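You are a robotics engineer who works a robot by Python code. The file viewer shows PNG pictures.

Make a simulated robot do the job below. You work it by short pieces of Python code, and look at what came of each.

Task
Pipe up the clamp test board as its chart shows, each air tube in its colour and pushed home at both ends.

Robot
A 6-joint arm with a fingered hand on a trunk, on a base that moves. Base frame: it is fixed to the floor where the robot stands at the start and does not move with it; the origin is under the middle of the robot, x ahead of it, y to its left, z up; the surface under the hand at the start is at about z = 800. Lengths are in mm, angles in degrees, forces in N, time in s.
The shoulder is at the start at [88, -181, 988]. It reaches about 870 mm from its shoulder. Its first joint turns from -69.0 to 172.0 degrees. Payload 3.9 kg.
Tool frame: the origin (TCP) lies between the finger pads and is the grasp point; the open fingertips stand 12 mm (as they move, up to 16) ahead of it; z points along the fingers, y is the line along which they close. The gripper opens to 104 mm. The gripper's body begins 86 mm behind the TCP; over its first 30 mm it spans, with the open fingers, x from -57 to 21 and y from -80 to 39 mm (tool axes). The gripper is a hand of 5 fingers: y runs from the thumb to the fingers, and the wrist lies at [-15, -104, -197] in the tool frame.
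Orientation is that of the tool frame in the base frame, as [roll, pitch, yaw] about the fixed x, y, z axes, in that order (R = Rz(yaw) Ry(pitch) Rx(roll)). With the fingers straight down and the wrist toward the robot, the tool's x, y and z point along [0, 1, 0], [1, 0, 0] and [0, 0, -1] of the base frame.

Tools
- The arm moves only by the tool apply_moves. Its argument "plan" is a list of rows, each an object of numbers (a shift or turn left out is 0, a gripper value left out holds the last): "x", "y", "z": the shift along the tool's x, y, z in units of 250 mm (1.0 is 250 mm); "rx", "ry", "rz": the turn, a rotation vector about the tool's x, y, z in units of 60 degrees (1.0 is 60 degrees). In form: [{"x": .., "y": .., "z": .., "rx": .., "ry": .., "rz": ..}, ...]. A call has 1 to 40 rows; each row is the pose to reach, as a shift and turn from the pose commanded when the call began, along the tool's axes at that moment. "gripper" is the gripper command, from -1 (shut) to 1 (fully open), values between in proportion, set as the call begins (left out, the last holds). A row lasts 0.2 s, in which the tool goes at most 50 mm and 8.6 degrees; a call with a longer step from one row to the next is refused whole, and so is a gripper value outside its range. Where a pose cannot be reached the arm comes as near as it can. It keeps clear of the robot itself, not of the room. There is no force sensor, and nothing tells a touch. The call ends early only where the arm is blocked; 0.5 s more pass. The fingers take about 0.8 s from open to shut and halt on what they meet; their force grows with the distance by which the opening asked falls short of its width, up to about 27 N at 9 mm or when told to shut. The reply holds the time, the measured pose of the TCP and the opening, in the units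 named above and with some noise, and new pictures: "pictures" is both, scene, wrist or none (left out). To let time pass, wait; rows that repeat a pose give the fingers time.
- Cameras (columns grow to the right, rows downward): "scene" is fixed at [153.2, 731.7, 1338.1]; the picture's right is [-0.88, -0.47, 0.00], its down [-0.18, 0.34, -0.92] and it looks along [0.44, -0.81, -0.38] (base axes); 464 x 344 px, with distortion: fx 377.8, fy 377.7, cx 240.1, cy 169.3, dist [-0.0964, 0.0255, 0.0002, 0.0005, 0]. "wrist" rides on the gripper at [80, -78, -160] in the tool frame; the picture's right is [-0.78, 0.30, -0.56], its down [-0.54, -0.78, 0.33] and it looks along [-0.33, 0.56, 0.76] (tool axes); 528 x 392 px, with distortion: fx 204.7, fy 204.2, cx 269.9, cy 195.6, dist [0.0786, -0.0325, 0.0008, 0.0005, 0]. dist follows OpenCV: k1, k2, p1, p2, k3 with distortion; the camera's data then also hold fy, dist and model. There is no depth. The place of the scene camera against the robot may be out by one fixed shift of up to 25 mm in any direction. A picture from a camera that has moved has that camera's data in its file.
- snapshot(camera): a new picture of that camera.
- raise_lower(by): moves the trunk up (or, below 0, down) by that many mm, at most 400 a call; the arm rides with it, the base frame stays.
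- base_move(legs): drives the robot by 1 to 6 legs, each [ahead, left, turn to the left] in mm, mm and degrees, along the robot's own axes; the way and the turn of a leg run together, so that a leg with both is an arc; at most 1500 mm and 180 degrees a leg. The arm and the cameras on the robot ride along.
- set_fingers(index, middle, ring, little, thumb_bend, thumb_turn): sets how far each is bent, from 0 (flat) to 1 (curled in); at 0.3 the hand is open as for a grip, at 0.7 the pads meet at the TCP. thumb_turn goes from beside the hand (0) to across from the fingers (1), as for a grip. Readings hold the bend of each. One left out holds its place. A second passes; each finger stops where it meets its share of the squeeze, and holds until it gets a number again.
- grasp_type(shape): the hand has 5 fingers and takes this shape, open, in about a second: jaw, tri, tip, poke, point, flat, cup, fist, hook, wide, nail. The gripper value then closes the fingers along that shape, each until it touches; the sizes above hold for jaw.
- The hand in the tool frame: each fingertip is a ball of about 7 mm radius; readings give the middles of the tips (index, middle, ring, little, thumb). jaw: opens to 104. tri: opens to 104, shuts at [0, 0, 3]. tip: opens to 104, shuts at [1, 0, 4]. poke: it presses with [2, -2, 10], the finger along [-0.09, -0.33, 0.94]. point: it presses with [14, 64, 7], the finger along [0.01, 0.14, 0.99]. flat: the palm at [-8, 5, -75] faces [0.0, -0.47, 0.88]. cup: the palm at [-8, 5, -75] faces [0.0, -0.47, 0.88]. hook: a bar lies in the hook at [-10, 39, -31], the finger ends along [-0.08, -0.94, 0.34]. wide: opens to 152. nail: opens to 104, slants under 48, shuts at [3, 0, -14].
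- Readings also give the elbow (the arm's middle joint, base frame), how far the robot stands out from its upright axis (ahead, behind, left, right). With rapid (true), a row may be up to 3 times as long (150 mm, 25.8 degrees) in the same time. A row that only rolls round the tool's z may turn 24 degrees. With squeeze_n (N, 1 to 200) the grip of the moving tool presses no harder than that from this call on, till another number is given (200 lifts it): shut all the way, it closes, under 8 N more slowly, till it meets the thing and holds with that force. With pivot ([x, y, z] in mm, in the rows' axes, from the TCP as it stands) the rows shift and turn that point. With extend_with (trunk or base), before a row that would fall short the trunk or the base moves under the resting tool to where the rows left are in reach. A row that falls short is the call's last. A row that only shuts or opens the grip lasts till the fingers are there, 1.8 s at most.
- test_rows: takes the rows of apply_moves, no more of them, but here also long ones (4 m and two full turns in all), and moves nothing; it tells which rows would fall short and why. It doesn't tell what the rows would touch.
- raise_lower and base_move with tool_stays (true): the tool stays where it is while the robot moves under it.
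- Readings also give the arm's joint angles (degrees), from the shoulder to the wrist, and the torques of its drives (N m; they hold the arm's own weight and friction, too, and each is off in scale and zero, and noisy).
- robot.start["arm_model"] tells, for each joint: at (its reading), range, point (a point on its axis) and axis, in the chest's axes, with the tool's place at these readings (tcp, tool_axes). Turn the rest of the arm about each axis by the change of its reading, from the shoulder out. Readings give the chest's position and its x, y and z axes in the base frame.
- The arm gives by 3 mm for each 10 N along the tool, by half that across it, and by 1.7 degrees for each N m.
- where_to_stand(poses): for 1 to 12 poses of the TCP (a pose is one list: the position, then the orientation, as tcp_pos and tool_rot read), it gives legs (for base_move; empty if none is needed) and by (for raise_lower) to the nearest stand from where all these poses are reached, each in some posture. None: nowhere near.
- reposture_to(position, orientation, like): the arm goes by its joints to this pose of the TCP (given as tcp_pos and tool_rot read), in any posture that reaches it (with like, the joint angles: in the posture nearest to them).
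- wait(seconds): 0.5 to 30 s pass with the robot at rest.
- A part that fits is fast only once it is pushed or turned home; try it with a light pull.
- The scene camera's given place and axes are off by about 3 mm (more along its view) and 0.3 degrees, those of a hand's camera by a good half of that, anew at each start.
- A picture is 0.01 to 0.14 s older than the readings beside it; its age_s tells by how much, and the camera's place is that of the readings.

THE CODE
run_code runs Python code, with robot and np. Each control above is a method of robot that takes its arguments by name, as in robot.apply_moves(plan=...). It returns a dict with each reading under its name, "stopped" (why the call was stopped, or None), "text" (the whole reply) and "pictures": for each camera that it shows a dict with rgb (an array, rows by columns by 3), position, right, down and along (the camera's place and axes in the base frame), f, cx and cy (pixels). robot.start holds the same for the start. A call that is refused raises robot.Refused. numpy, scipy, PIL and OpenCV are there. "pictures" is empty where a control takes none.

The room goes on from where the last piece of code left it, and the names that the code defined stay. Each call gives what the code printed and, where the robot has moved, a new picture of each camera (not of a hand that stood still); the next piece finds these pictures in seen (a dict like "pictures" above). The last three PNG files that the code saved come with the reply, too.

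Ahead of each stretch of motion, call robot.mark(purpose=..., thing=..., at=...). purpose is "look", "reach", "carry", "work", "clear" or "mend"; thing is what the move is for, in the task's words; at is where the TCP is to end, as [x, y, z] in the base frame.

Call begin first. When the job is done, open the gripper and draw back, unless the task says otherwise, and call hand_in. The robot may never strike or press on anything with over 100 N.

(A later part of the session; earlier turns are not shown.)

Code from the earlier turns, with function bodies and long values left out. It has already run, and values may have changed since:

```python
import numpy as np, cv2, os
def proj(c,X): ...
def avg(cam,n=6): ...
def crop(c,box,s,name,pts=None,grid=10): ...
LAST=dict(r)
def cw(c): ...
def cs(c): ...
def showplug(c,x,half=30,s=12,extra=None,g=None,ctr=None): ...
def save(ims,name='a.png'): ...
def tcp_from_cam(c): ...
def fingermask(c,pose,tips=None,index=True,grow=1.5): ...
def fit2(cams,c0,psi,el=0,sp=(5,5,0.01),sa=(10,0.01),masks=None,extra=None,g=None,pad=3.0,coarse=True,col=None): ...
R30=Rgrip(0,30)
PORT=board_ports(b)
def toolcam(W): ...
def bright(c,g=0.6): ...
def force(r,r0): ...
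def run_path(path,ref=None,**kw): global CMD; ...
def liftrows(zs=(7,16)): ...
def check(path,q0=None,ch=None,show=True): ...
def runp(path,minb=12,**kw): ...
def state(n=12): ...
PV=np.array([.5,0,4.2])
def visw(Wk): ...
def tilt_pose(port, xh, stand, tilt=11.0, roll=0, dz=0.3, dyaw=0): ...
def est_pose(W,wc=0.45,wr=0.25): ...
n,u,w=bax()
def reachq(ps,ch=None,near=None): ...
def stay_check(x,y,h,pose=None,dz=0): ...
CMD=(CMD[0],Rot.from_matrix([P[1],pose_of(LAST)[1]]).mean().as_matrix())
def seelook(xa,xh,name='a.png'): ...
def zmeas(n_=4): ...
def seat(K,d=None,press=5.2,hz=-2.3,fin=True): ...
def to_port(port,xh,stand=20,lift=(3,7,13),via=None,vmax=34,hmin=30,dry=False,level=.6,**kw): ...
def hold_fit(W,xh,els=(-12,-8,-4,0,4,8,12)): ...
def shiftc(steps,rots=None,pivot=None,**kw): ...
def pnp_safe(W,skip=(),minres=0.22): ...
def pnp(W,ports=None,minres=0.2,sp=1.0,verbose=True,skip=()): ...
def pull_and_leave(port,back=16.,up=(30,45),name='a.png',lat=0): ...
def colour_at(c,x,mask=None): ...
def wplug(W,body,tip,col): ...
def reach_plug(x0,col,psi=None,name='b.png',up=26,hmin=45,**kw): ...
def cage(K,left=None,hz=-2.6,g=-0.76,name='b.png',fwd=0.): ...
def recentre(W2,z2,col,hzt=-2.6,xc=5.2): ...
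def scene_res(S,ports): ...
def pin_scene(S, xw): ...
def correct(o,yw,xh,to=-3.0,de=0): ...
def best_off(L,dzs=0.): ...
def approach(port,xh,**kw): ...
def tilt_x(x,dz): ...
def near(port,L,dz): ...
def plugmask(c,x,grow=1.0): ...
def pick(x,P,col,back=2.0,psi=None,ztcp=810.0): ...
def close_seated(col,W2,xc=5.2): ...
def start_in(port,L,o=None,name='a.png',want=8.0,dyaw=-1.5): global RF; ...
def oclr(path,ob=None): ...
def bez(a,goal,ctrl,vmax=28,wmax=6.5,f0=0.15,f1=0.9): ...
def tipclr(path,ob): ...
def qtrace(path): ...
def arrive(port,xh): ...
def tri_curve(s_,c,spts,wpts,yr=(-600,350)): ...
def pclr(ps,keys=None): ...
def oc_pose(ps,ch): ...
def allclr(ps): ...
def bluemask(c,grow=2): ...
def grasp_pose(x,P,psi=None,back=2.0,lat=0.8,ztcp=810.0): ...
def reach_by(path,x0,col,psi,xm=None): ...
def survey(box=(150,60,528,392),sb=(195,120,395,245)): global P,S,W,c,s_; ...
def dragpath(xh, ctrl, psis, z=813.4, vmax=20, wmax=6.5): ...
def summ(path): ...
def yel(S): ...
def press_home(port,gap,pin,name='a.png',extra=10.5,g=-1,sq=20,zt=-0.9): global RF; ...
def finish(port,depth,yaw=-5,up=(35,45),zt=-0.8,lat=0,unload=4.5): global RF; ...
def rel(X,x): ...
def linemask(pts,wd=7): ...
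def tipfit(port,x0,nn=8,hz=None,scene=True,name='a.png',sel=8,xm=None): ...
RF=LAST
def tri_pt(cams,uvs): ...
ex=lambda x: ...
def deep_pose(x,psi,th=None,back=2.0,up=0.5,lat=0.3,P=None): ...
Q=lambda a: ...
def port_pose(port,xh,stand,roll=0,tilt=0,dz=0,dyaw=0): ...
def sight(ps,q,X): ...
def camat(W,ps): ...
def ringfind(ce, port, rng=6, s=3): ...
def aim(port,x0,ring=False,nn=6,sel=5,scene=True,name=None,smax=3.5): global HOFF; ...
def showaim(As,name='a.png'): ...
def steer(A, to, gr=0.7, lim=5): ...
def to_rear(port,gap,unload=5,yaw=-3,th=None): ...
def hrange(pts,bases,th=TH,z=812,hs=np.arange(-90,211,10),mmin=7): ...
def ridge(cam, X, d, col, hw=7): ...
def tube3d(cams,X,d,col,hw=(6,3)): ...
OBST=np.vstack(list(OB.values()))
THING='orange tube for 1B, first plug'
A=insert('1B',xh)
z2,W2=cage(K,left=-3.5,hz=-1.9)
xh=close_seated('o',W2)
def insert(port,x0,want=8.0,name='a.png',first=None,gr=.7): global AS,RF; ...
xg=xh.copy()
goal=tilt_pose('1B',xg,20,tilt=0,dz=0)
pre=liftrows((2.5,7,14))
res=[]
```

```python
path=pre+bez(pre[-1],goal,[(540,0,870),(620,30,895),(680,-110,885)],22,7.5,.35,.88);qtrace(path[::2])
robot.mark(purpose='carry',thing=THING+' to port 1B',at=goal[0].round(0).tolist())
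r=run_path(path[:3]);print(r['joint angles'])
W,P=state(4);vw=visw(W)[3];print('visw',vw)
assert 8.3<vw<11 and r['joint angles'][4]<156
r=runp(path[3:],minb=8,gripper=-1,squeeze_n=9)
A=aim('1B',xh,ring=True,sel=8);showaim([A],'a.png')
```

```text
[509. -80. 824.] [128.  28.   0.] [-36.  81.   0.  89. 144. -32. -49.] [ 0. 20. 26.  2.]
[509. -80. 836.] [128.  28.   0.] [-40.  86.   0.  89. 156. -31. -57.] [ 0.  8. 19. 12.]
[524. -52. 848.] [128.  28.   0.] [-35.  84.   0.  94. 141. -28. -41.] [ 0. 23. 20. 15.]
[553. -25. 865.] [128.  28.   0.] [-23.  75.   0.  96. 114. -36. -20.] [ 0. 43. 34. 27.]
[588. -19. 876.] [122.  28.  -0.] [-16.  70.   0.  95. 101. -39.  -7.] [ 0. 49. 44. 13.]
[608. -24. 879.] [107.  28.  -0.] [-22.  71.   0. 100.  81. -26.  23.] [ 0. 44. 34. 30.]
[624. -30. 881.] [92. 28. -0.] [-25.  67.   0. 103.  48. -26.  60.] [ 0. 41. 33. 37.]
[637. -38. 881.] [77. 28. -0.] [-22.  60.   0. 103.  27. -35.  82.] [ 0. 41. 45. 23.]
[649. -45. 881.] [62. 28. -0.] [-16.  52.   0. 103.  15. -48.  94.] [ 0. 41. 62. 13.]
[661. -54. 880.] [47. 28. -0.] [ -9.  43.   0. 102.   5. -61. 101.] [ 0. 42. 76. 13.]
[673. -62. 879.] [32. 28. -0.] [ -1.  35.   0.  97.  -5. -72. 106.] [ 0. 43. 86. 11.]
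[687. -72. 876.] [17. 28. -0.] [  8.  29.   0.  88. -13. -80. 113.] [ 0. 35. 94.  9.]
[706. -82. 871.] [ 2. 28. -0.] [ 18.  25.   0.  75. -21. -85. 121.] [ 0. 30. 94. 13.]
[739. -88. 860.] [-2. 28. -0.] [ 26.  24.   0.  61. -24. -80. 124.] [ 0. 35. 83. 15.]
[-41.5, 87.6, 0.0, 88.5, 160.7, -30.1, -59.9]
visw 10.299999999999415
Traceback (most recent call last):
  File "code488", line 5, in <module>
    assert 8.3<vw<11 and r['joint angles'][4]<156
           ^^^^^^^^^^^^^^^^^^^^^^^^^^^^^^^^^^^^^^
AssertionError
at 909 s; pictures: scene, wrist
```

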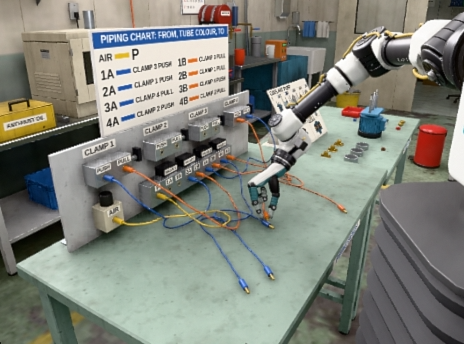

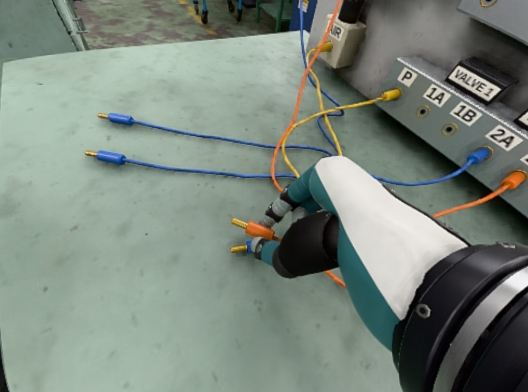

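```python
path=bez(CMD,goal,[(520,0,845),(625,35,905),(680,-110,885)],22,7.5,.36,.88);qtrace(path[:10]);summ(path)
```

```text
[511. -69. 837.] [128.  28.   0.] [-39.  86.   0.  91. 151. -29. -52.] [ 0. 13. 20. 10.]
[519. -50. 842.] [128.  28.   0.] [-35.  83.   0.  95. 138. -28. -39.] [ 0. 26. 22. 13.]
[532. -34. 849.] [128.  28.   0.] [-30.  79.   0.  97. 123. -30. -27.] [ 0. 36. 27. 14.]
[548. -23. 857.] [128.  28.   0.] [-23.  74.   0.  97. 112. -35. -19.] [ 0. 43. 37. 11.]
[567. -17. 865.] [128.  28.   0.] [-16.  69.   0.  95. 106. -42. -15.] [ 0. 49. 45.  7.]
[585. -17. 871.] [125.  28.  -0.] [-14.  68.   0.  94. 102. -43. -11.] [ 0. 50. 47.  5.]
[596. -19. 874.] [117.  28.  -0.] [-17.  69.   0.  96.  96. -36.   0.] [ 0. 48. 46. 11.]
[605. -22. 876.] [110.  28.  -0.] [-20.  70.   0.  99.  87. -29.  15.] [ 0. 45. 38. 14.]
[613. -25. 878.] [103.  28.  -0.] [-23.  70.   0. 101.  72. -26.  33.] [ 0. 43. 33. 18.]
[620. -28. 879.] [96. 28. -0.] [-24.  68.   0. 102.  56. -25.  51.] [ 0. 42. 33. 18.]
rows 26 ikerr 0.0 margin 13 sv 20 dq 18 board 43 table 41 q end [ 28.  23.   0.  57. -25. -79. 125.]
obst 13.0 pin 26
at 909 s; pictures: none, as the robot has not moved
```

```python
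r=runp(path,minb=8,gripper=-1,squeeze_n=9)
A=aim('1B',xh,ring=True,sel=8);showaim([A],'a.png')
```

```text
rows 26 ikerr 0.0 margin 13 sv 20 dq 18 board 43 table 41 q end [ 28.  23.   0.  57. -25. -79. 125.]
t 915.0 tcp [748.3, -82.4, 858.2] rot [-179.4, -28.2, -1.7] open 3.7 stopped None
  q [27.6, 23.3, 0.0, 59.1, -23.8, -79.6, 124.6] base [25.1, 165.1, 30.1] trunk [-384.0, 73.0]
  bend [0.65, 1.0, 1.0, 1.0, 0.68, 1.0] tips [[1.2, 10.5, 5.5], [-7.7, -1.7, -58.5], [-25.1, -4.0, -64.6], [-36.9, -6.1, -70.7], [1.4, -10.9, 2.8]]
ring [-0.4 -1.5] 0.67 0.73 hand off [ 0.4 -0.2  0.2]
in hand [ 6.  -0.3 -2.  -9.6  0.9] e 7.1 tip [-17.3  -3.2   1.2] yaw -8.5 el 1.0 visw 10.3 centre [0.6 0.7]
pin above fit 1.5 mm (contrast 4)
   with scene: tip [-17.3  -2.5   2.9] yaw -7.6 el 3.1
at 915 s; pictures: scene, wrist, a.png
```

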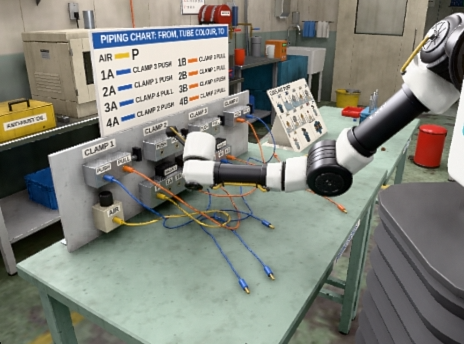

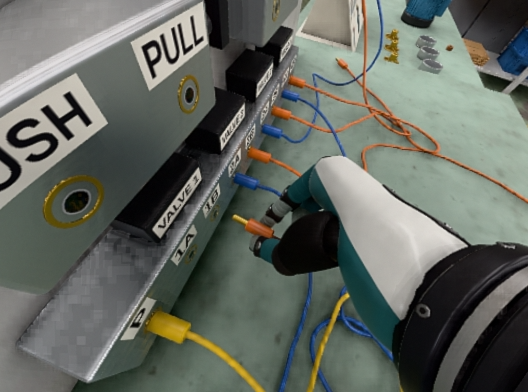

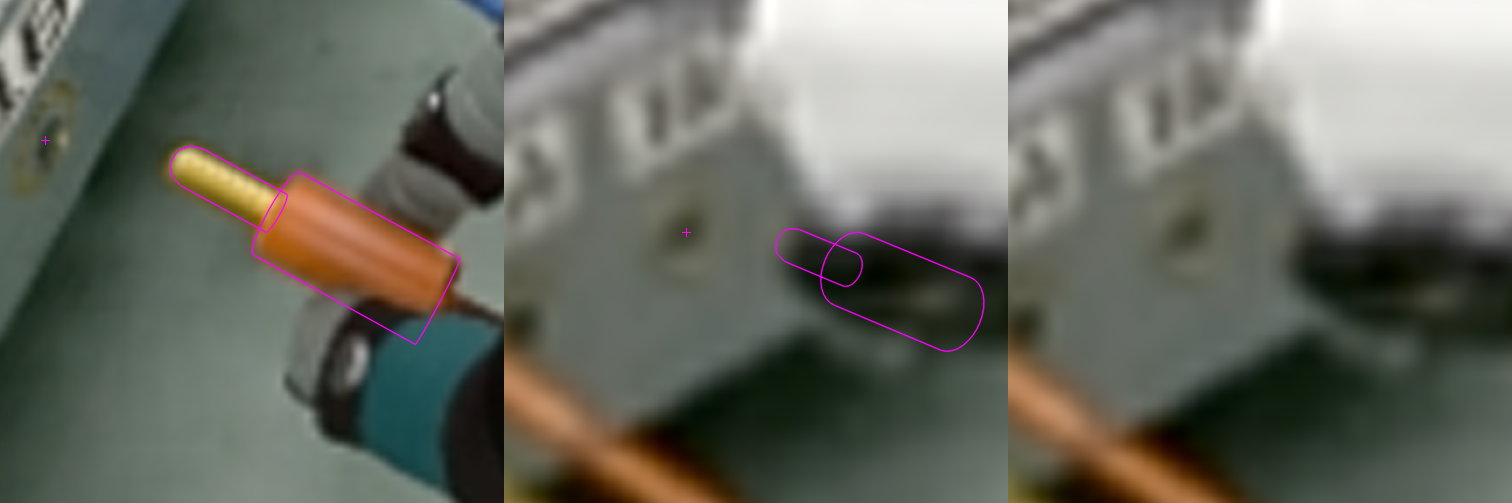

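```python
W,P=state(16);ct=toolcam(W);m=fingermask(ct,(np.zeros(3),R30),None,grow=1.0)
ims=[]
for hz,el in [(-2,0),(-2,10),(-1,0),(0,0),(0,8)]:
    x_,sd,e=fit2([ct],[6,0,hz],-8,el,sp=(6,3,.03),sa=(8,.03),masks=[m],coarse=False);print(x_,'%.2f'%e);ims.append(showplug(bright(ct,.8),x_,24,8))
x_,sd,e=fit2([ct],[6,0,-1.5],-8,3,sp=(6,3,2),sa=(8,12),masks=[m],coarse=False);print(x_,sd,'%.2f'%e)
save(ims,'a.png')
s_=cs(avg('scene',40)); save([showplug(bright(s_,.7),A['xw'],14,26),crop(bright(s_,.7),(168,170,196,198),26,None,None,0)],'b.png')
```

```text
[  6.   -0.3  -2.  -10.    0. ] 6.84
[ 6.2 -0.4 -2.  -5.7 10. ] 7.43
[  5.9   0.1  -1.  -10.    0. ] 7.15
[  5.7   0.6  -0.  -10.    0. ] 7.21
[ 5.9  0.6 -0.  -6.8  8. ] 7.65
[ 6.  -0.4 -2.3 -9.6  0.9] [0.2 0.5 1.1 0.7 1.4] 6.82
at 915 s; pictures: a.png, b.png
```

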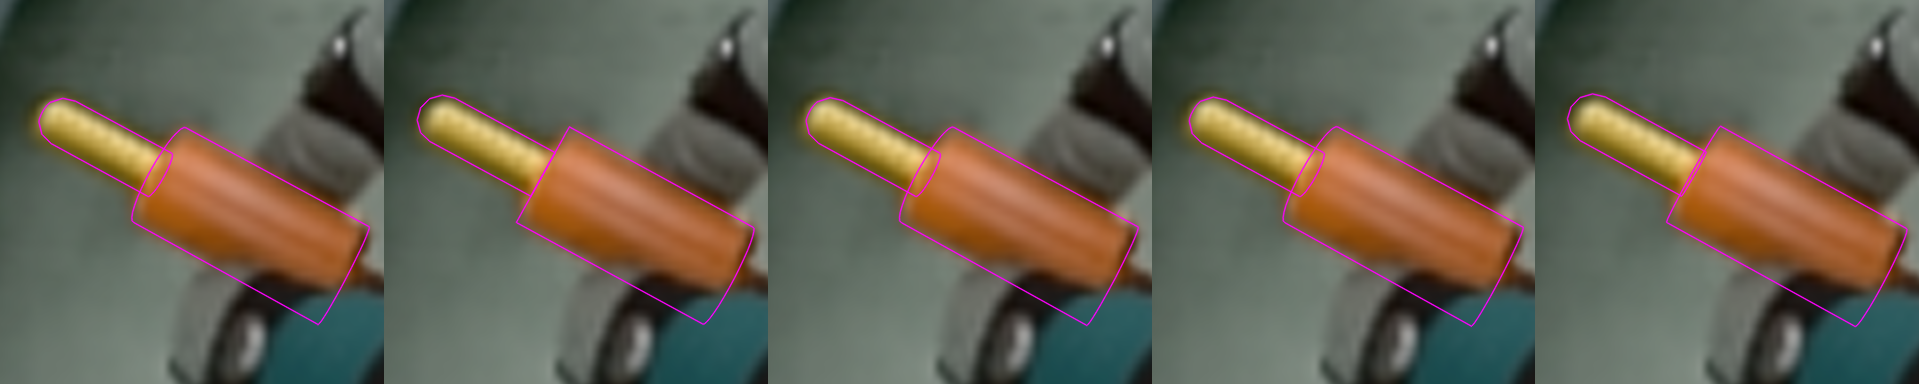

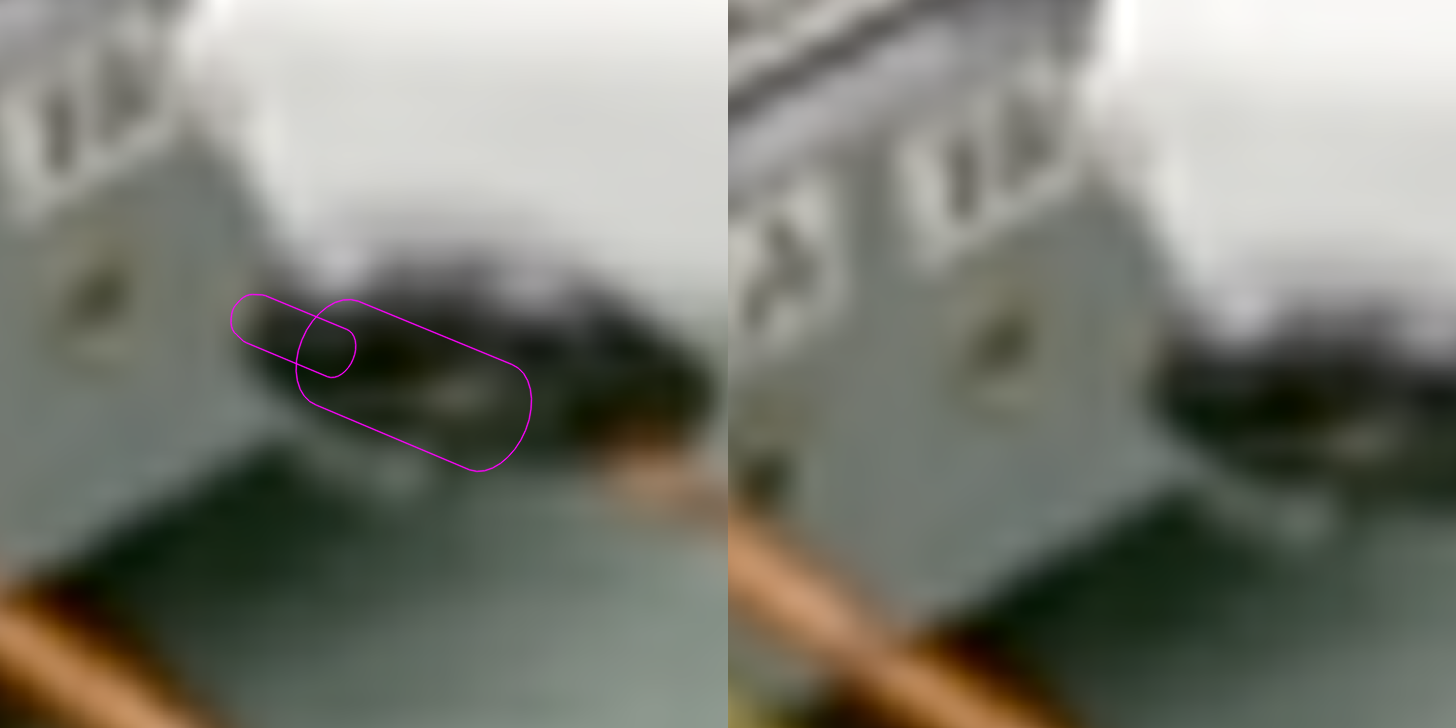

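```python
A['o']=A['o0']+[0,.3,.7];A['el']=1.5;A['yaw']=-8.3
r=steer(A,-4.5,gr=.85,lim=9)
A=aim('1B',A['x'],sel=6);showaim([A],'a.png')
```

```text
in hand [ 6.1 -0.  -2.  -3.7 -0.1] e 7.3 tip [-5.3  1.3 -0.2] yaw 4.4 el -1.1 visw 10.6 centre [-0.7  0.3]
pin above fit 1.4 mm (contrast 43)
   with scene: tip [-5.3  1.9  1.2] yaw 5.1 el 0.7
at 916 s; pictures: scene, wrist, a.png
```

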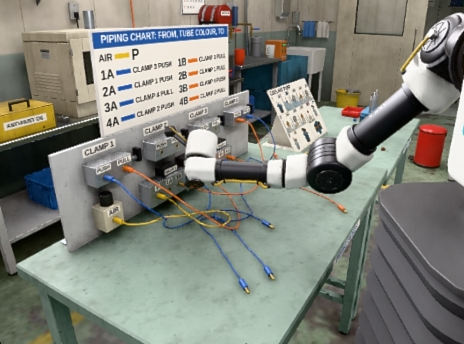

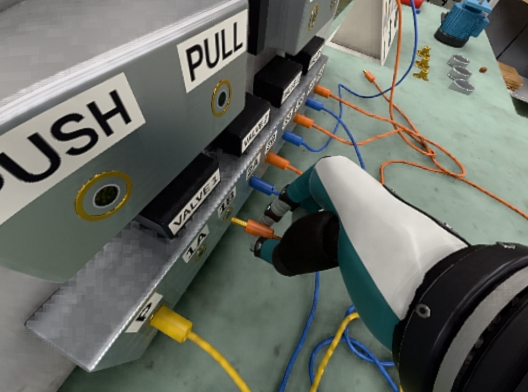

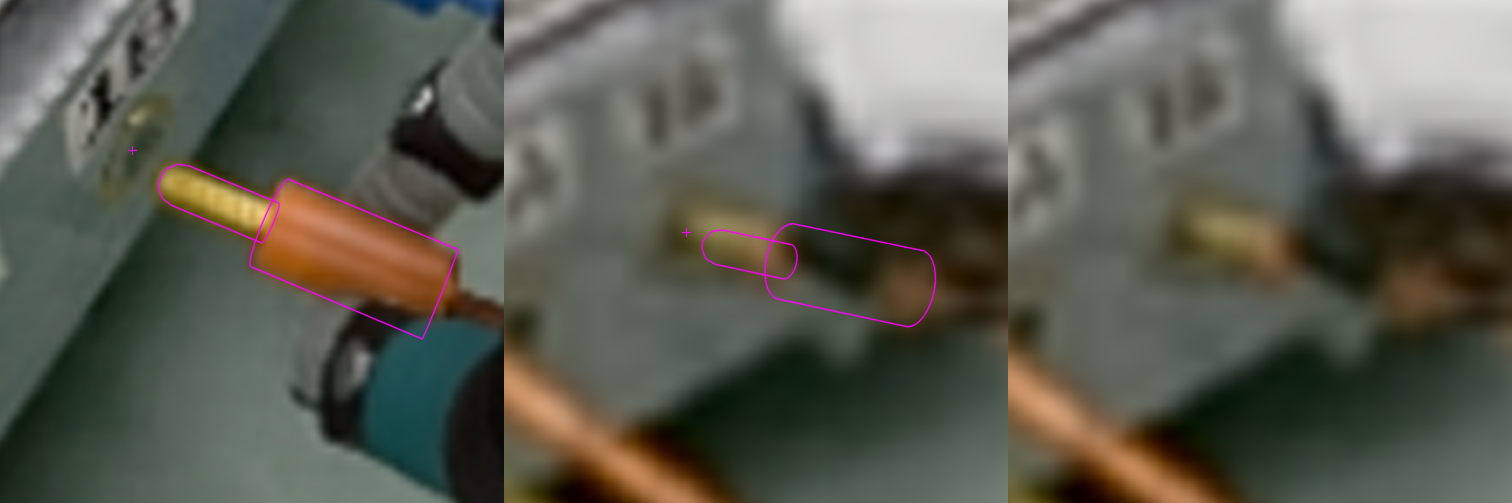

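```python
A=insert('1B',A['x'],first=A,gr=.55)
```

```text
in hand [ 6.1  0.  -2.  -3.8 -0.4] e 6.3 tip [-2.8 -0.5 -3.8] yaw 1.7 el -1.8 visw 10.7 centre [-1.2 -3. ]
pin above fit 1.7 mm (contrast 23)
   with scene: tip [-2.8  0.3 -2. ] yaw 2.6 el 0.3
in hand [ 5.1  0.4 -2.  -5.2 -2. ] e 6.7 tip [ 1.1 -1.5 -2.3] yaw 0.2 el -3.5 visw 10.4 centre [-1.6 -0.7]
F [0.9 0.4 0.7]
Traceback (most recent call last):
  File "code493", line 1, in <module>
    A=insert('1B',A['x'],first=A,gr=.55)
  File "code486", line 9, in insert
    A=aim(port,x,scene=False);AS.append(A);F=force(r,RF);print('F',F);assert A['o'][0]>1.5 and abs(A['x'][0]-x[0])<1.5 and F[0]<4,'not in the mouth'
                                                                             ^^^^^^^^^^^^^^^^^^^^^^^^^^^^^^^^^^^^^^^^^^^^^^^^^^^^
AssertionError: not in the mouth
at 918 s; pictures: scene, wrist, a.png
```

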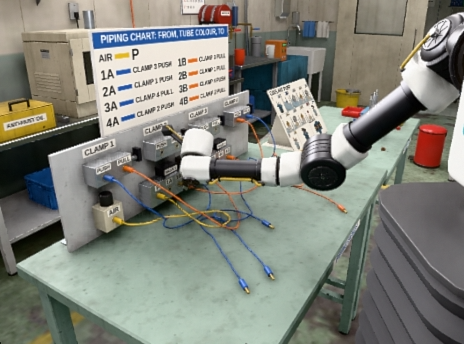

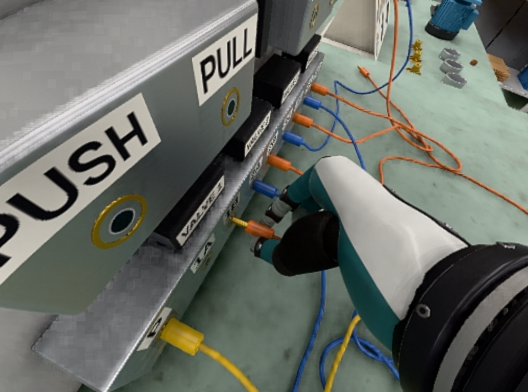

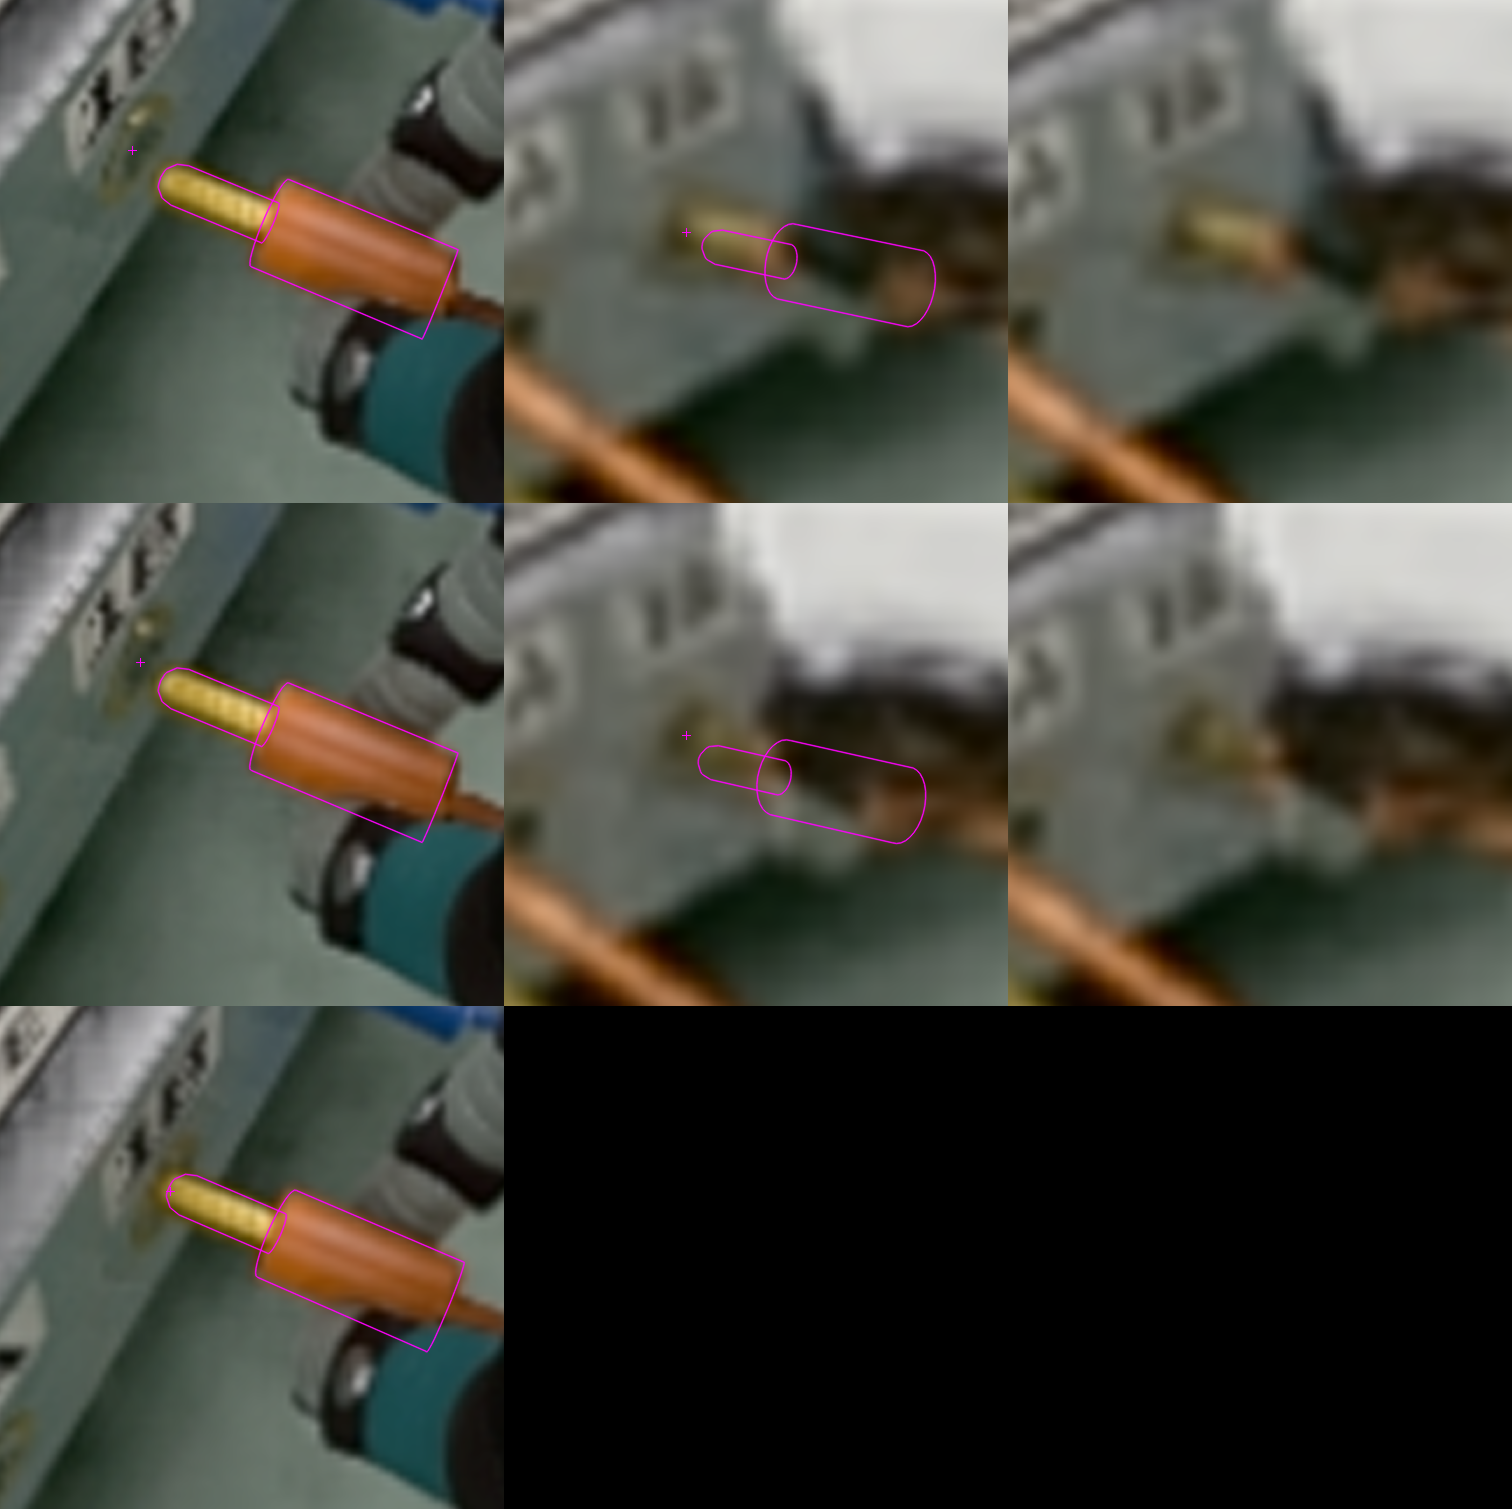

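```python
A=aim('1B',AS[-1]['x'],nn=14,sel=6); showaim([A],'a.png'); print(CMD[0],LAST['tcp_pos'],tcp_from_cam(A['W'])[0],est_pose(A['W'])[0])
save([crop(bright(cw(A['W']),.7),(215,200,260,245),16,None,None,0),crop(bright(A['S'],.7),(168,170,196,198),26,None,proj(A['S'],[PORT['1B']]),0)],'b.png')
```

```text
in hand [ 5.1  0.4 -2.  -6.2 -2.6] e 6.9 tip [ 1.  -2.  -2.5] yaw -0.7 el -4.1 visw 10.4 centre [-1.7 -0.6]
pin above fit 2.2 mm (contrast 20)
   with scene: tip [ 1.  -1.  -0.2] yaw 0.5 el -1.3
[766.7 -88.2 856.6] [767.1, -87.5, 857.0] [766.8 -87.6 856.1] [766.9 -87.8 856.5]
at 918 s; pictures: a.png, b.png
```

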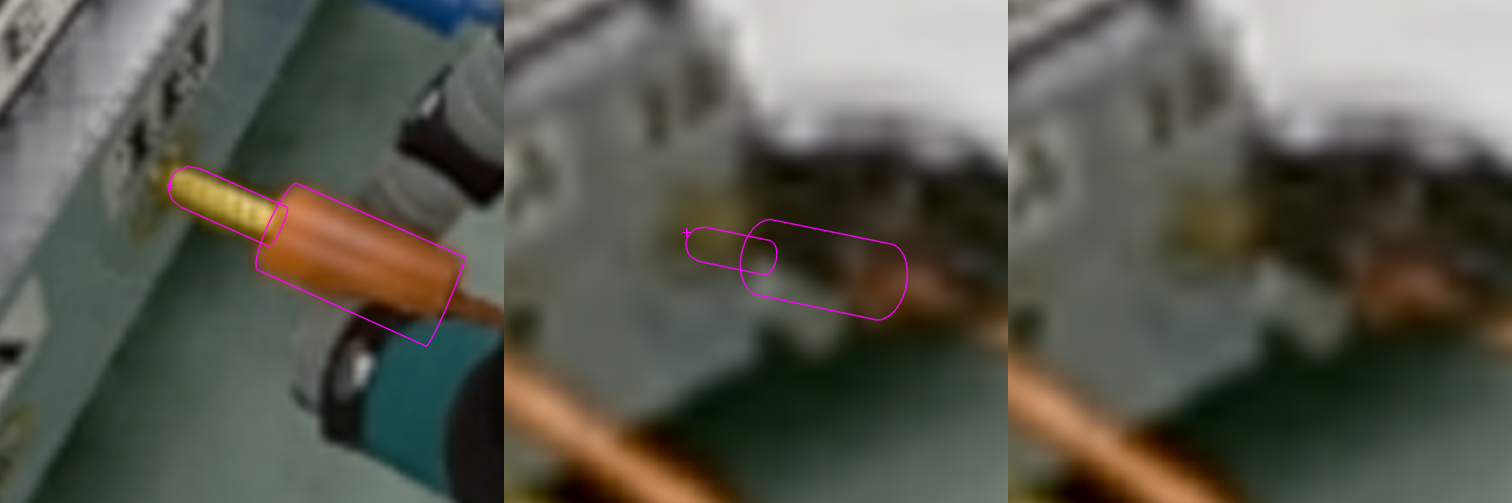

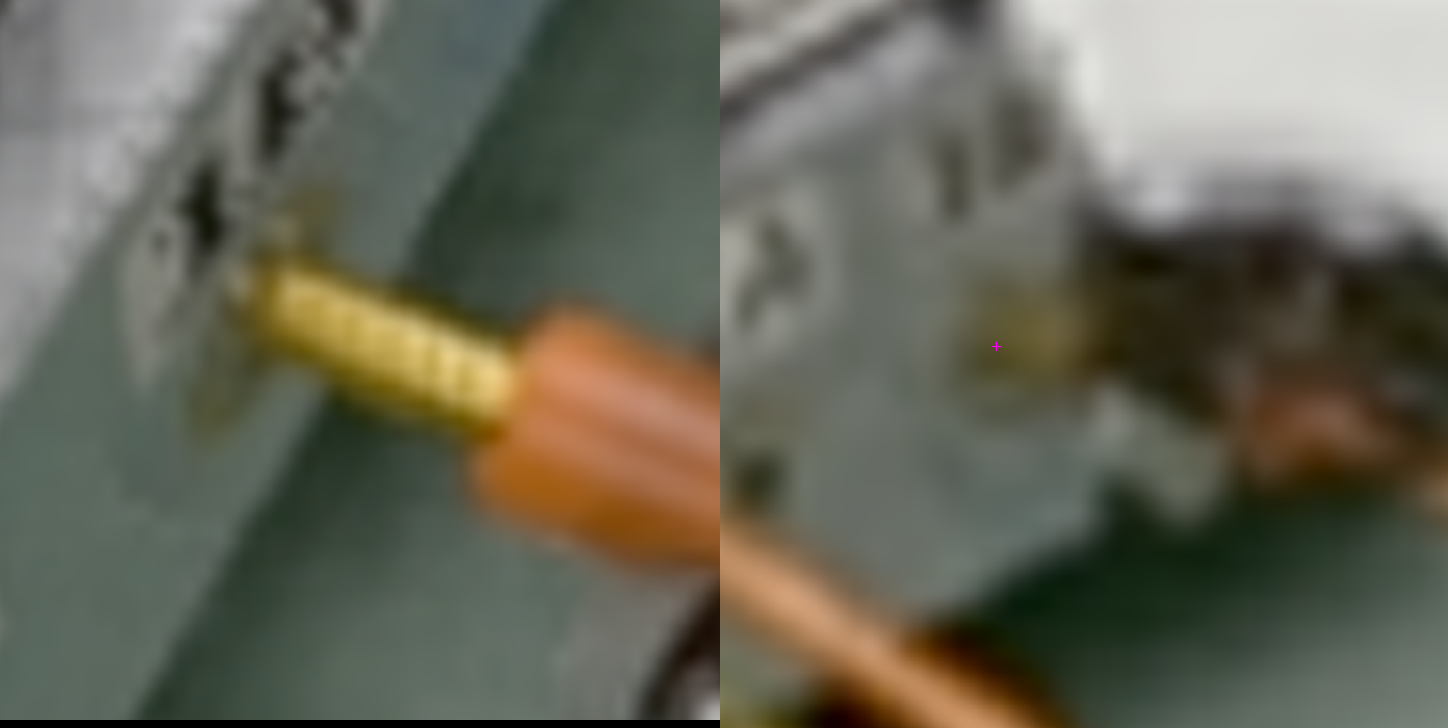

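```python
x=A['x']
r=shiftc([(-.8,1.0,0),(0.5,1.5,-.1),(2.5,1.5,-.1)])
A=aim('1B',x,scene=False,sel=4);print('F',force(r,RF));showaim([A],'a.png')
```

```text
in hand [ 4.3  0.5 -2.  -9.  -1.6] e 8.0 tip [ 1.1 -2.2 -2. ] yaw -3.6 el -3.1 visw 10.3 centre [-0.5 -0.6]
F [2.8 1.1 1. ]
at 919 s; pictures: scene, wrist, a.png
```

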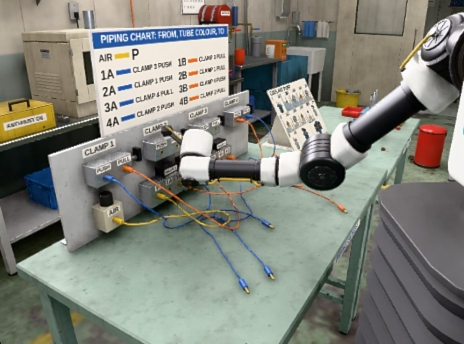

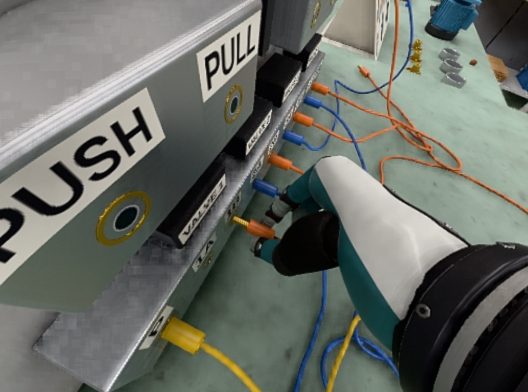

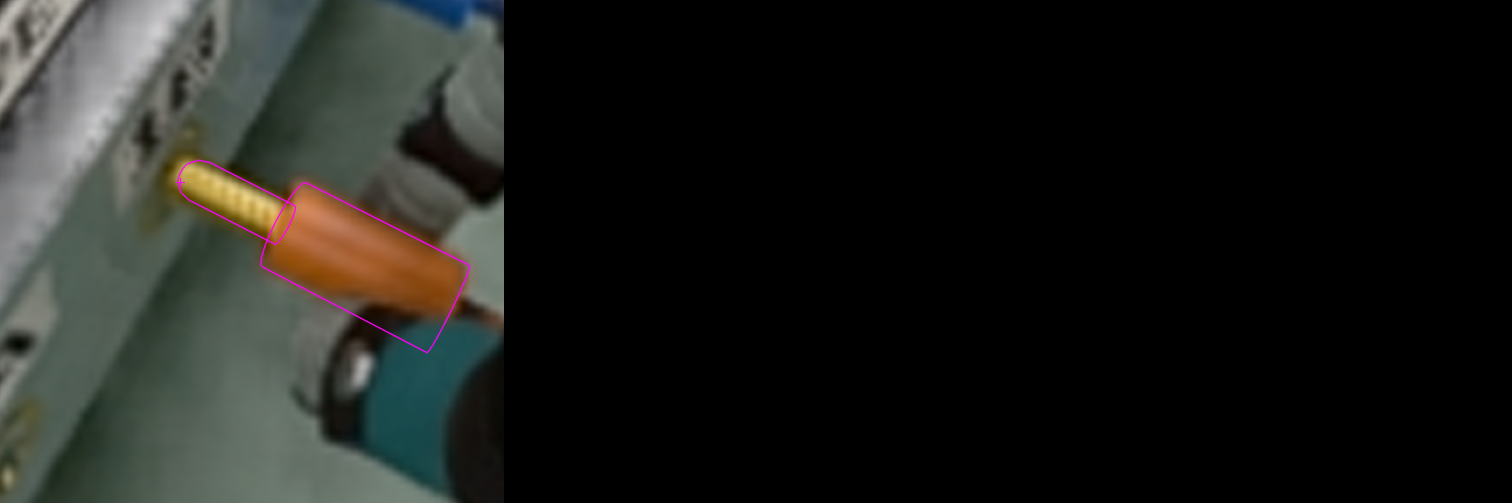

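```python
robot.mark(purpose='mend',thing='free the pin from the rim of port 1B',at=(CMD[0]-7*n).round(0).tolist())
r=shiftc([(-4,-.3,-.3),(-7.5,-.5,-.8)])
A=aim('1B',A['x'],nn=14,sel=6,ring=True);showaim([A],'a.png');S=avg('scene',40);s_=cs(S)
save([crop(bright(cw(A['W']),.7),(210,198,260,248),14,None,proj(A['ce'],[PORT['1B']]),0),crop(bright(s_,.7),(168,170,196,198),26,None,proj(s_,[PORT['1B']-k*n for k in (0,5,10,15,20)]),0)],'b.png')
```

```text
ring [-1.1 -1.3] 0.58 0.63 hand off [ 0.4  0.5 -0.1]
in hand [ 6.  -0.  -2.  -7.9  0.1] e 7.4 tip [-3.3 -1.7 -2.1] yaw -2.5 el -1.3 visw 10.5 centre [-0.6 -1.5]
pin above fit 1.3 mm (contrast 27)
   with scene: tip [-3.3 -1.1 -0.8] yaw -1.7 el 0.3
at 920 s; pictures: scene, wrist, a.png, b.png
```

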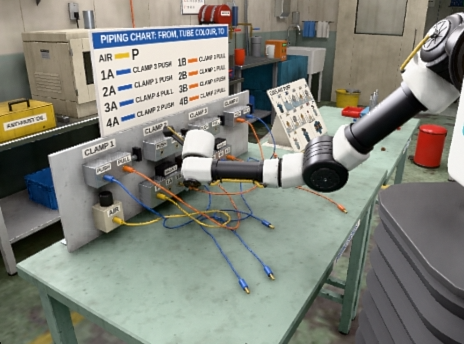

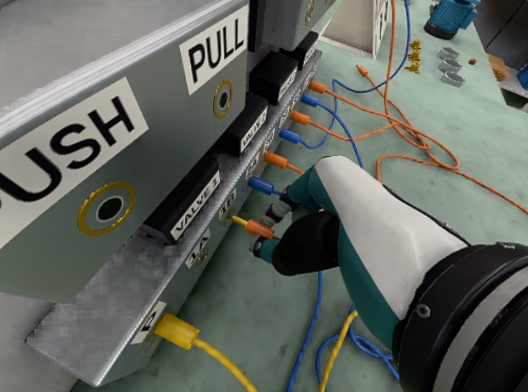

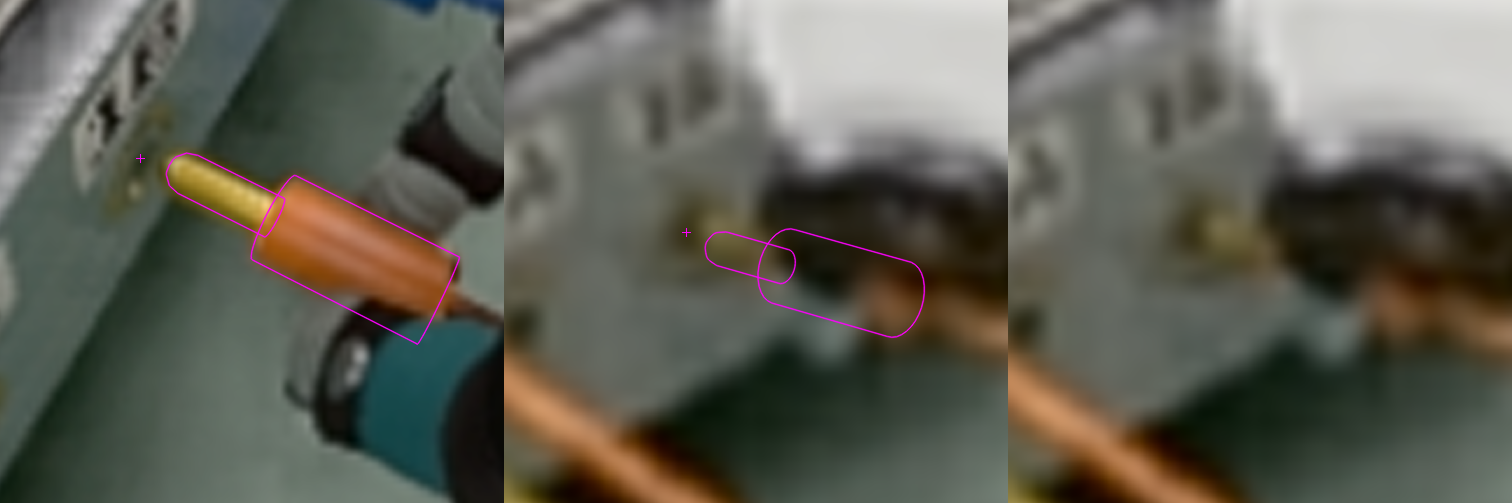

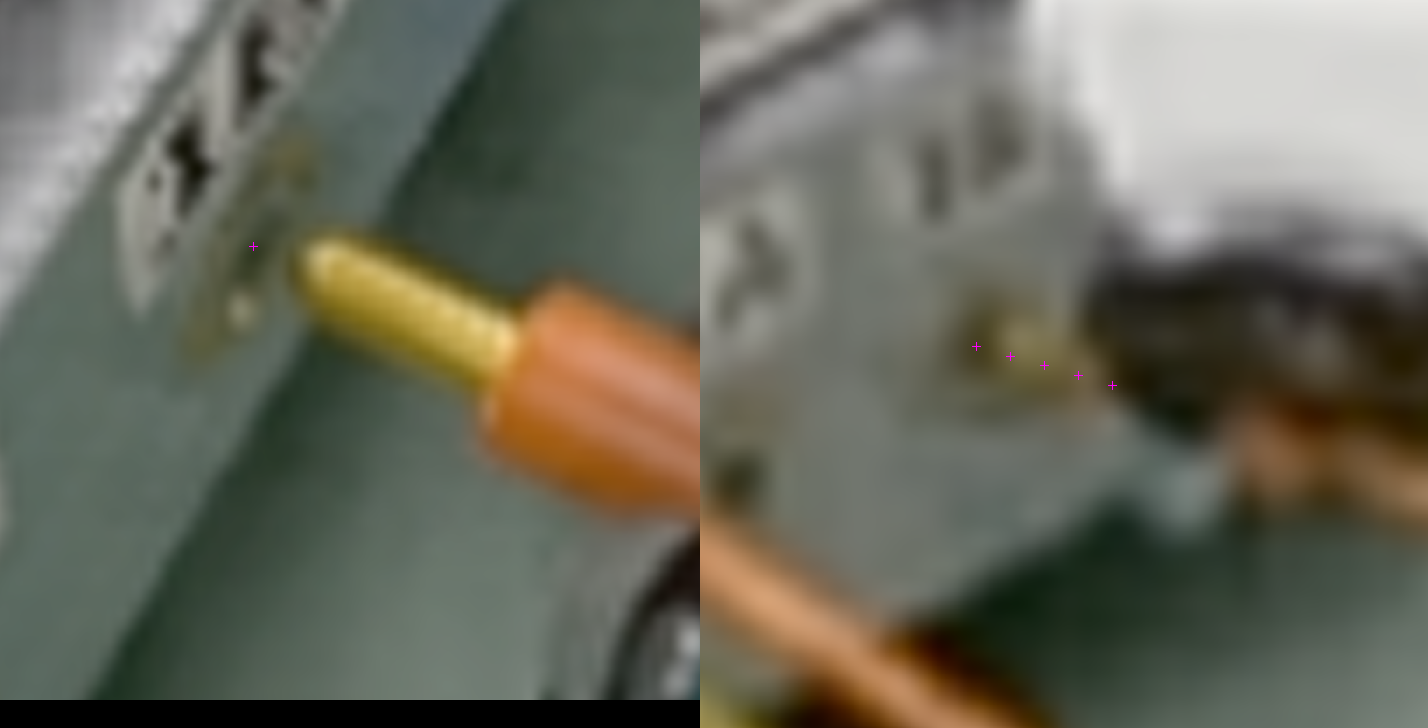

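```python
RF=LAST;robot.mark(purpose='work',thing='push the plug into port 1B',at=(CMD[0]+13*n).round(0).tolist())
r=shiftc([(1.,1.0,0.),(2.,1.0,0.)]);A=aim('1B',A['x'],sel=5);o=A['o0'];app=o[1]-.435*o[2];print('apparent lateral %.2f'%app)
x=A['x'];l=-np.clip(app,-1,1)*.9
r=shiftc([(.5,l,0),(2.5,l,0),(4.8,l,0)])
A2=aim('1B',x,scene=False,sel=4);print('F',force(r,RF));showaim([A,A2],'a.png')
```

```text
in hand [ 5.2  0.2 -2.  -6.6 -0.9] e 5.7 tip [-1.4  0.8 -2.9] yaw -1.2 el -2.3 visw 11.0 centre [ 1.3 -1.8]
pin above fit 1.8 mm (contrast 26)
   with scene: tip [-1.4  1.6 -1. ] yaw -0.2 el -0.0
apparent lateral 2.02
in hand [ 4.9  0.4 -2.  -7.3 -4. ] e 6.6 tip [ 2.6 -1.6 -4. ] yaw -1.8 el -5.5 visw 11.3 centre [-0.8 -1.5]
F [-0.4  1.2  1.4]
at 922 s; pictures: scene, wrist, a.png
```

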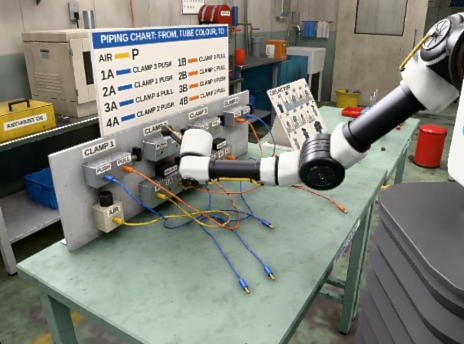

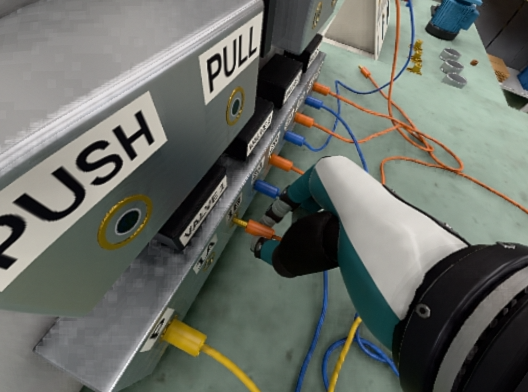

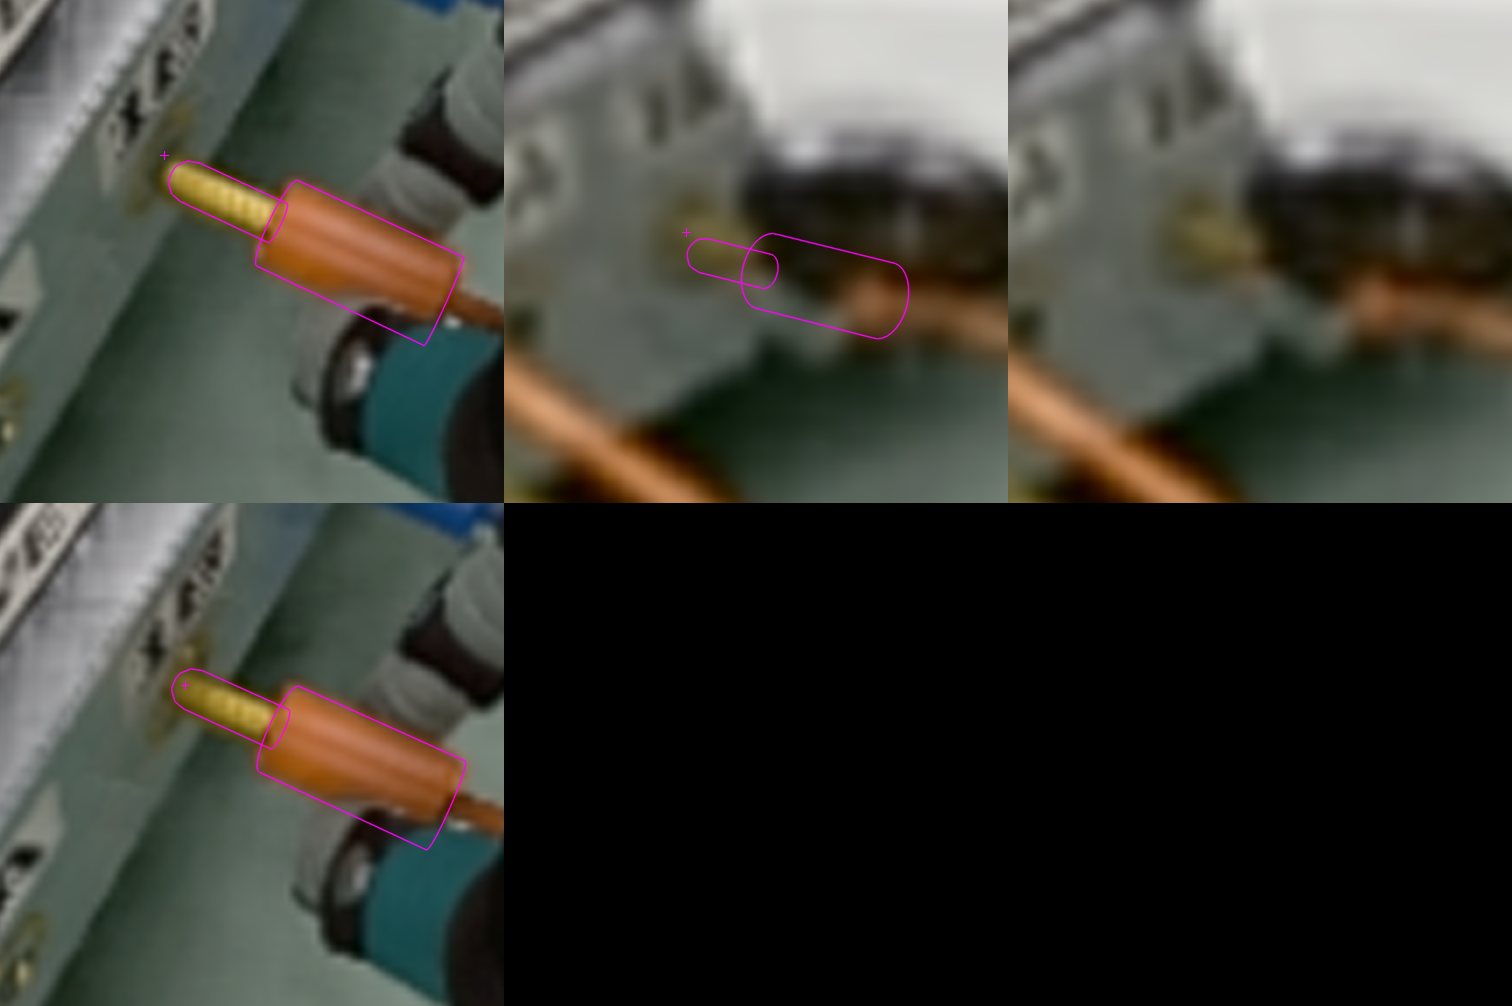

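```python
A=A2;x=A['x'];L=[A]
for T in (4.5,3.5):
    r=shiftc([(T*.5,.3,.1),(T,.5,.15)]);A=aim('1B',A['x'],scene=False,sel=3);L.append(A);print('F',force(r,RF),r['fingertips'][0],r['fingertips'][4])
    if A['o'][0]>8 or not 7<A['vw']<12 or A['x'][0]<x[0]-3.2:break
showaim(L[-2:],'a.png')
```

```text
in hand [ 4.2  0.3 -2.  -6.9 -2.3] e 5.6 tip [ 5.5 -1.2 -2.9] yaw -1.5 el -3.8 visw 10.8 centre [-0.5 -1.2]
F [2.8 1.9 1.7] [0.4, 10.3, 5.1] [1.3, -10.2, 2.9]
in hand [ 4.1  0.2 -2.  -8.1 -2.7] e 5.1 tip [ 9.2 -1.1 -3. ] yaw -2.7 el -4.2 visw 10.7 centre [ 0.1 -1.1]
F [2.6 1.8 1.4] [0.4, 10.3, 5.1] [1.3, -10.2, 2.9]
at 923 s; pictures: scene, wrist, a.png
```

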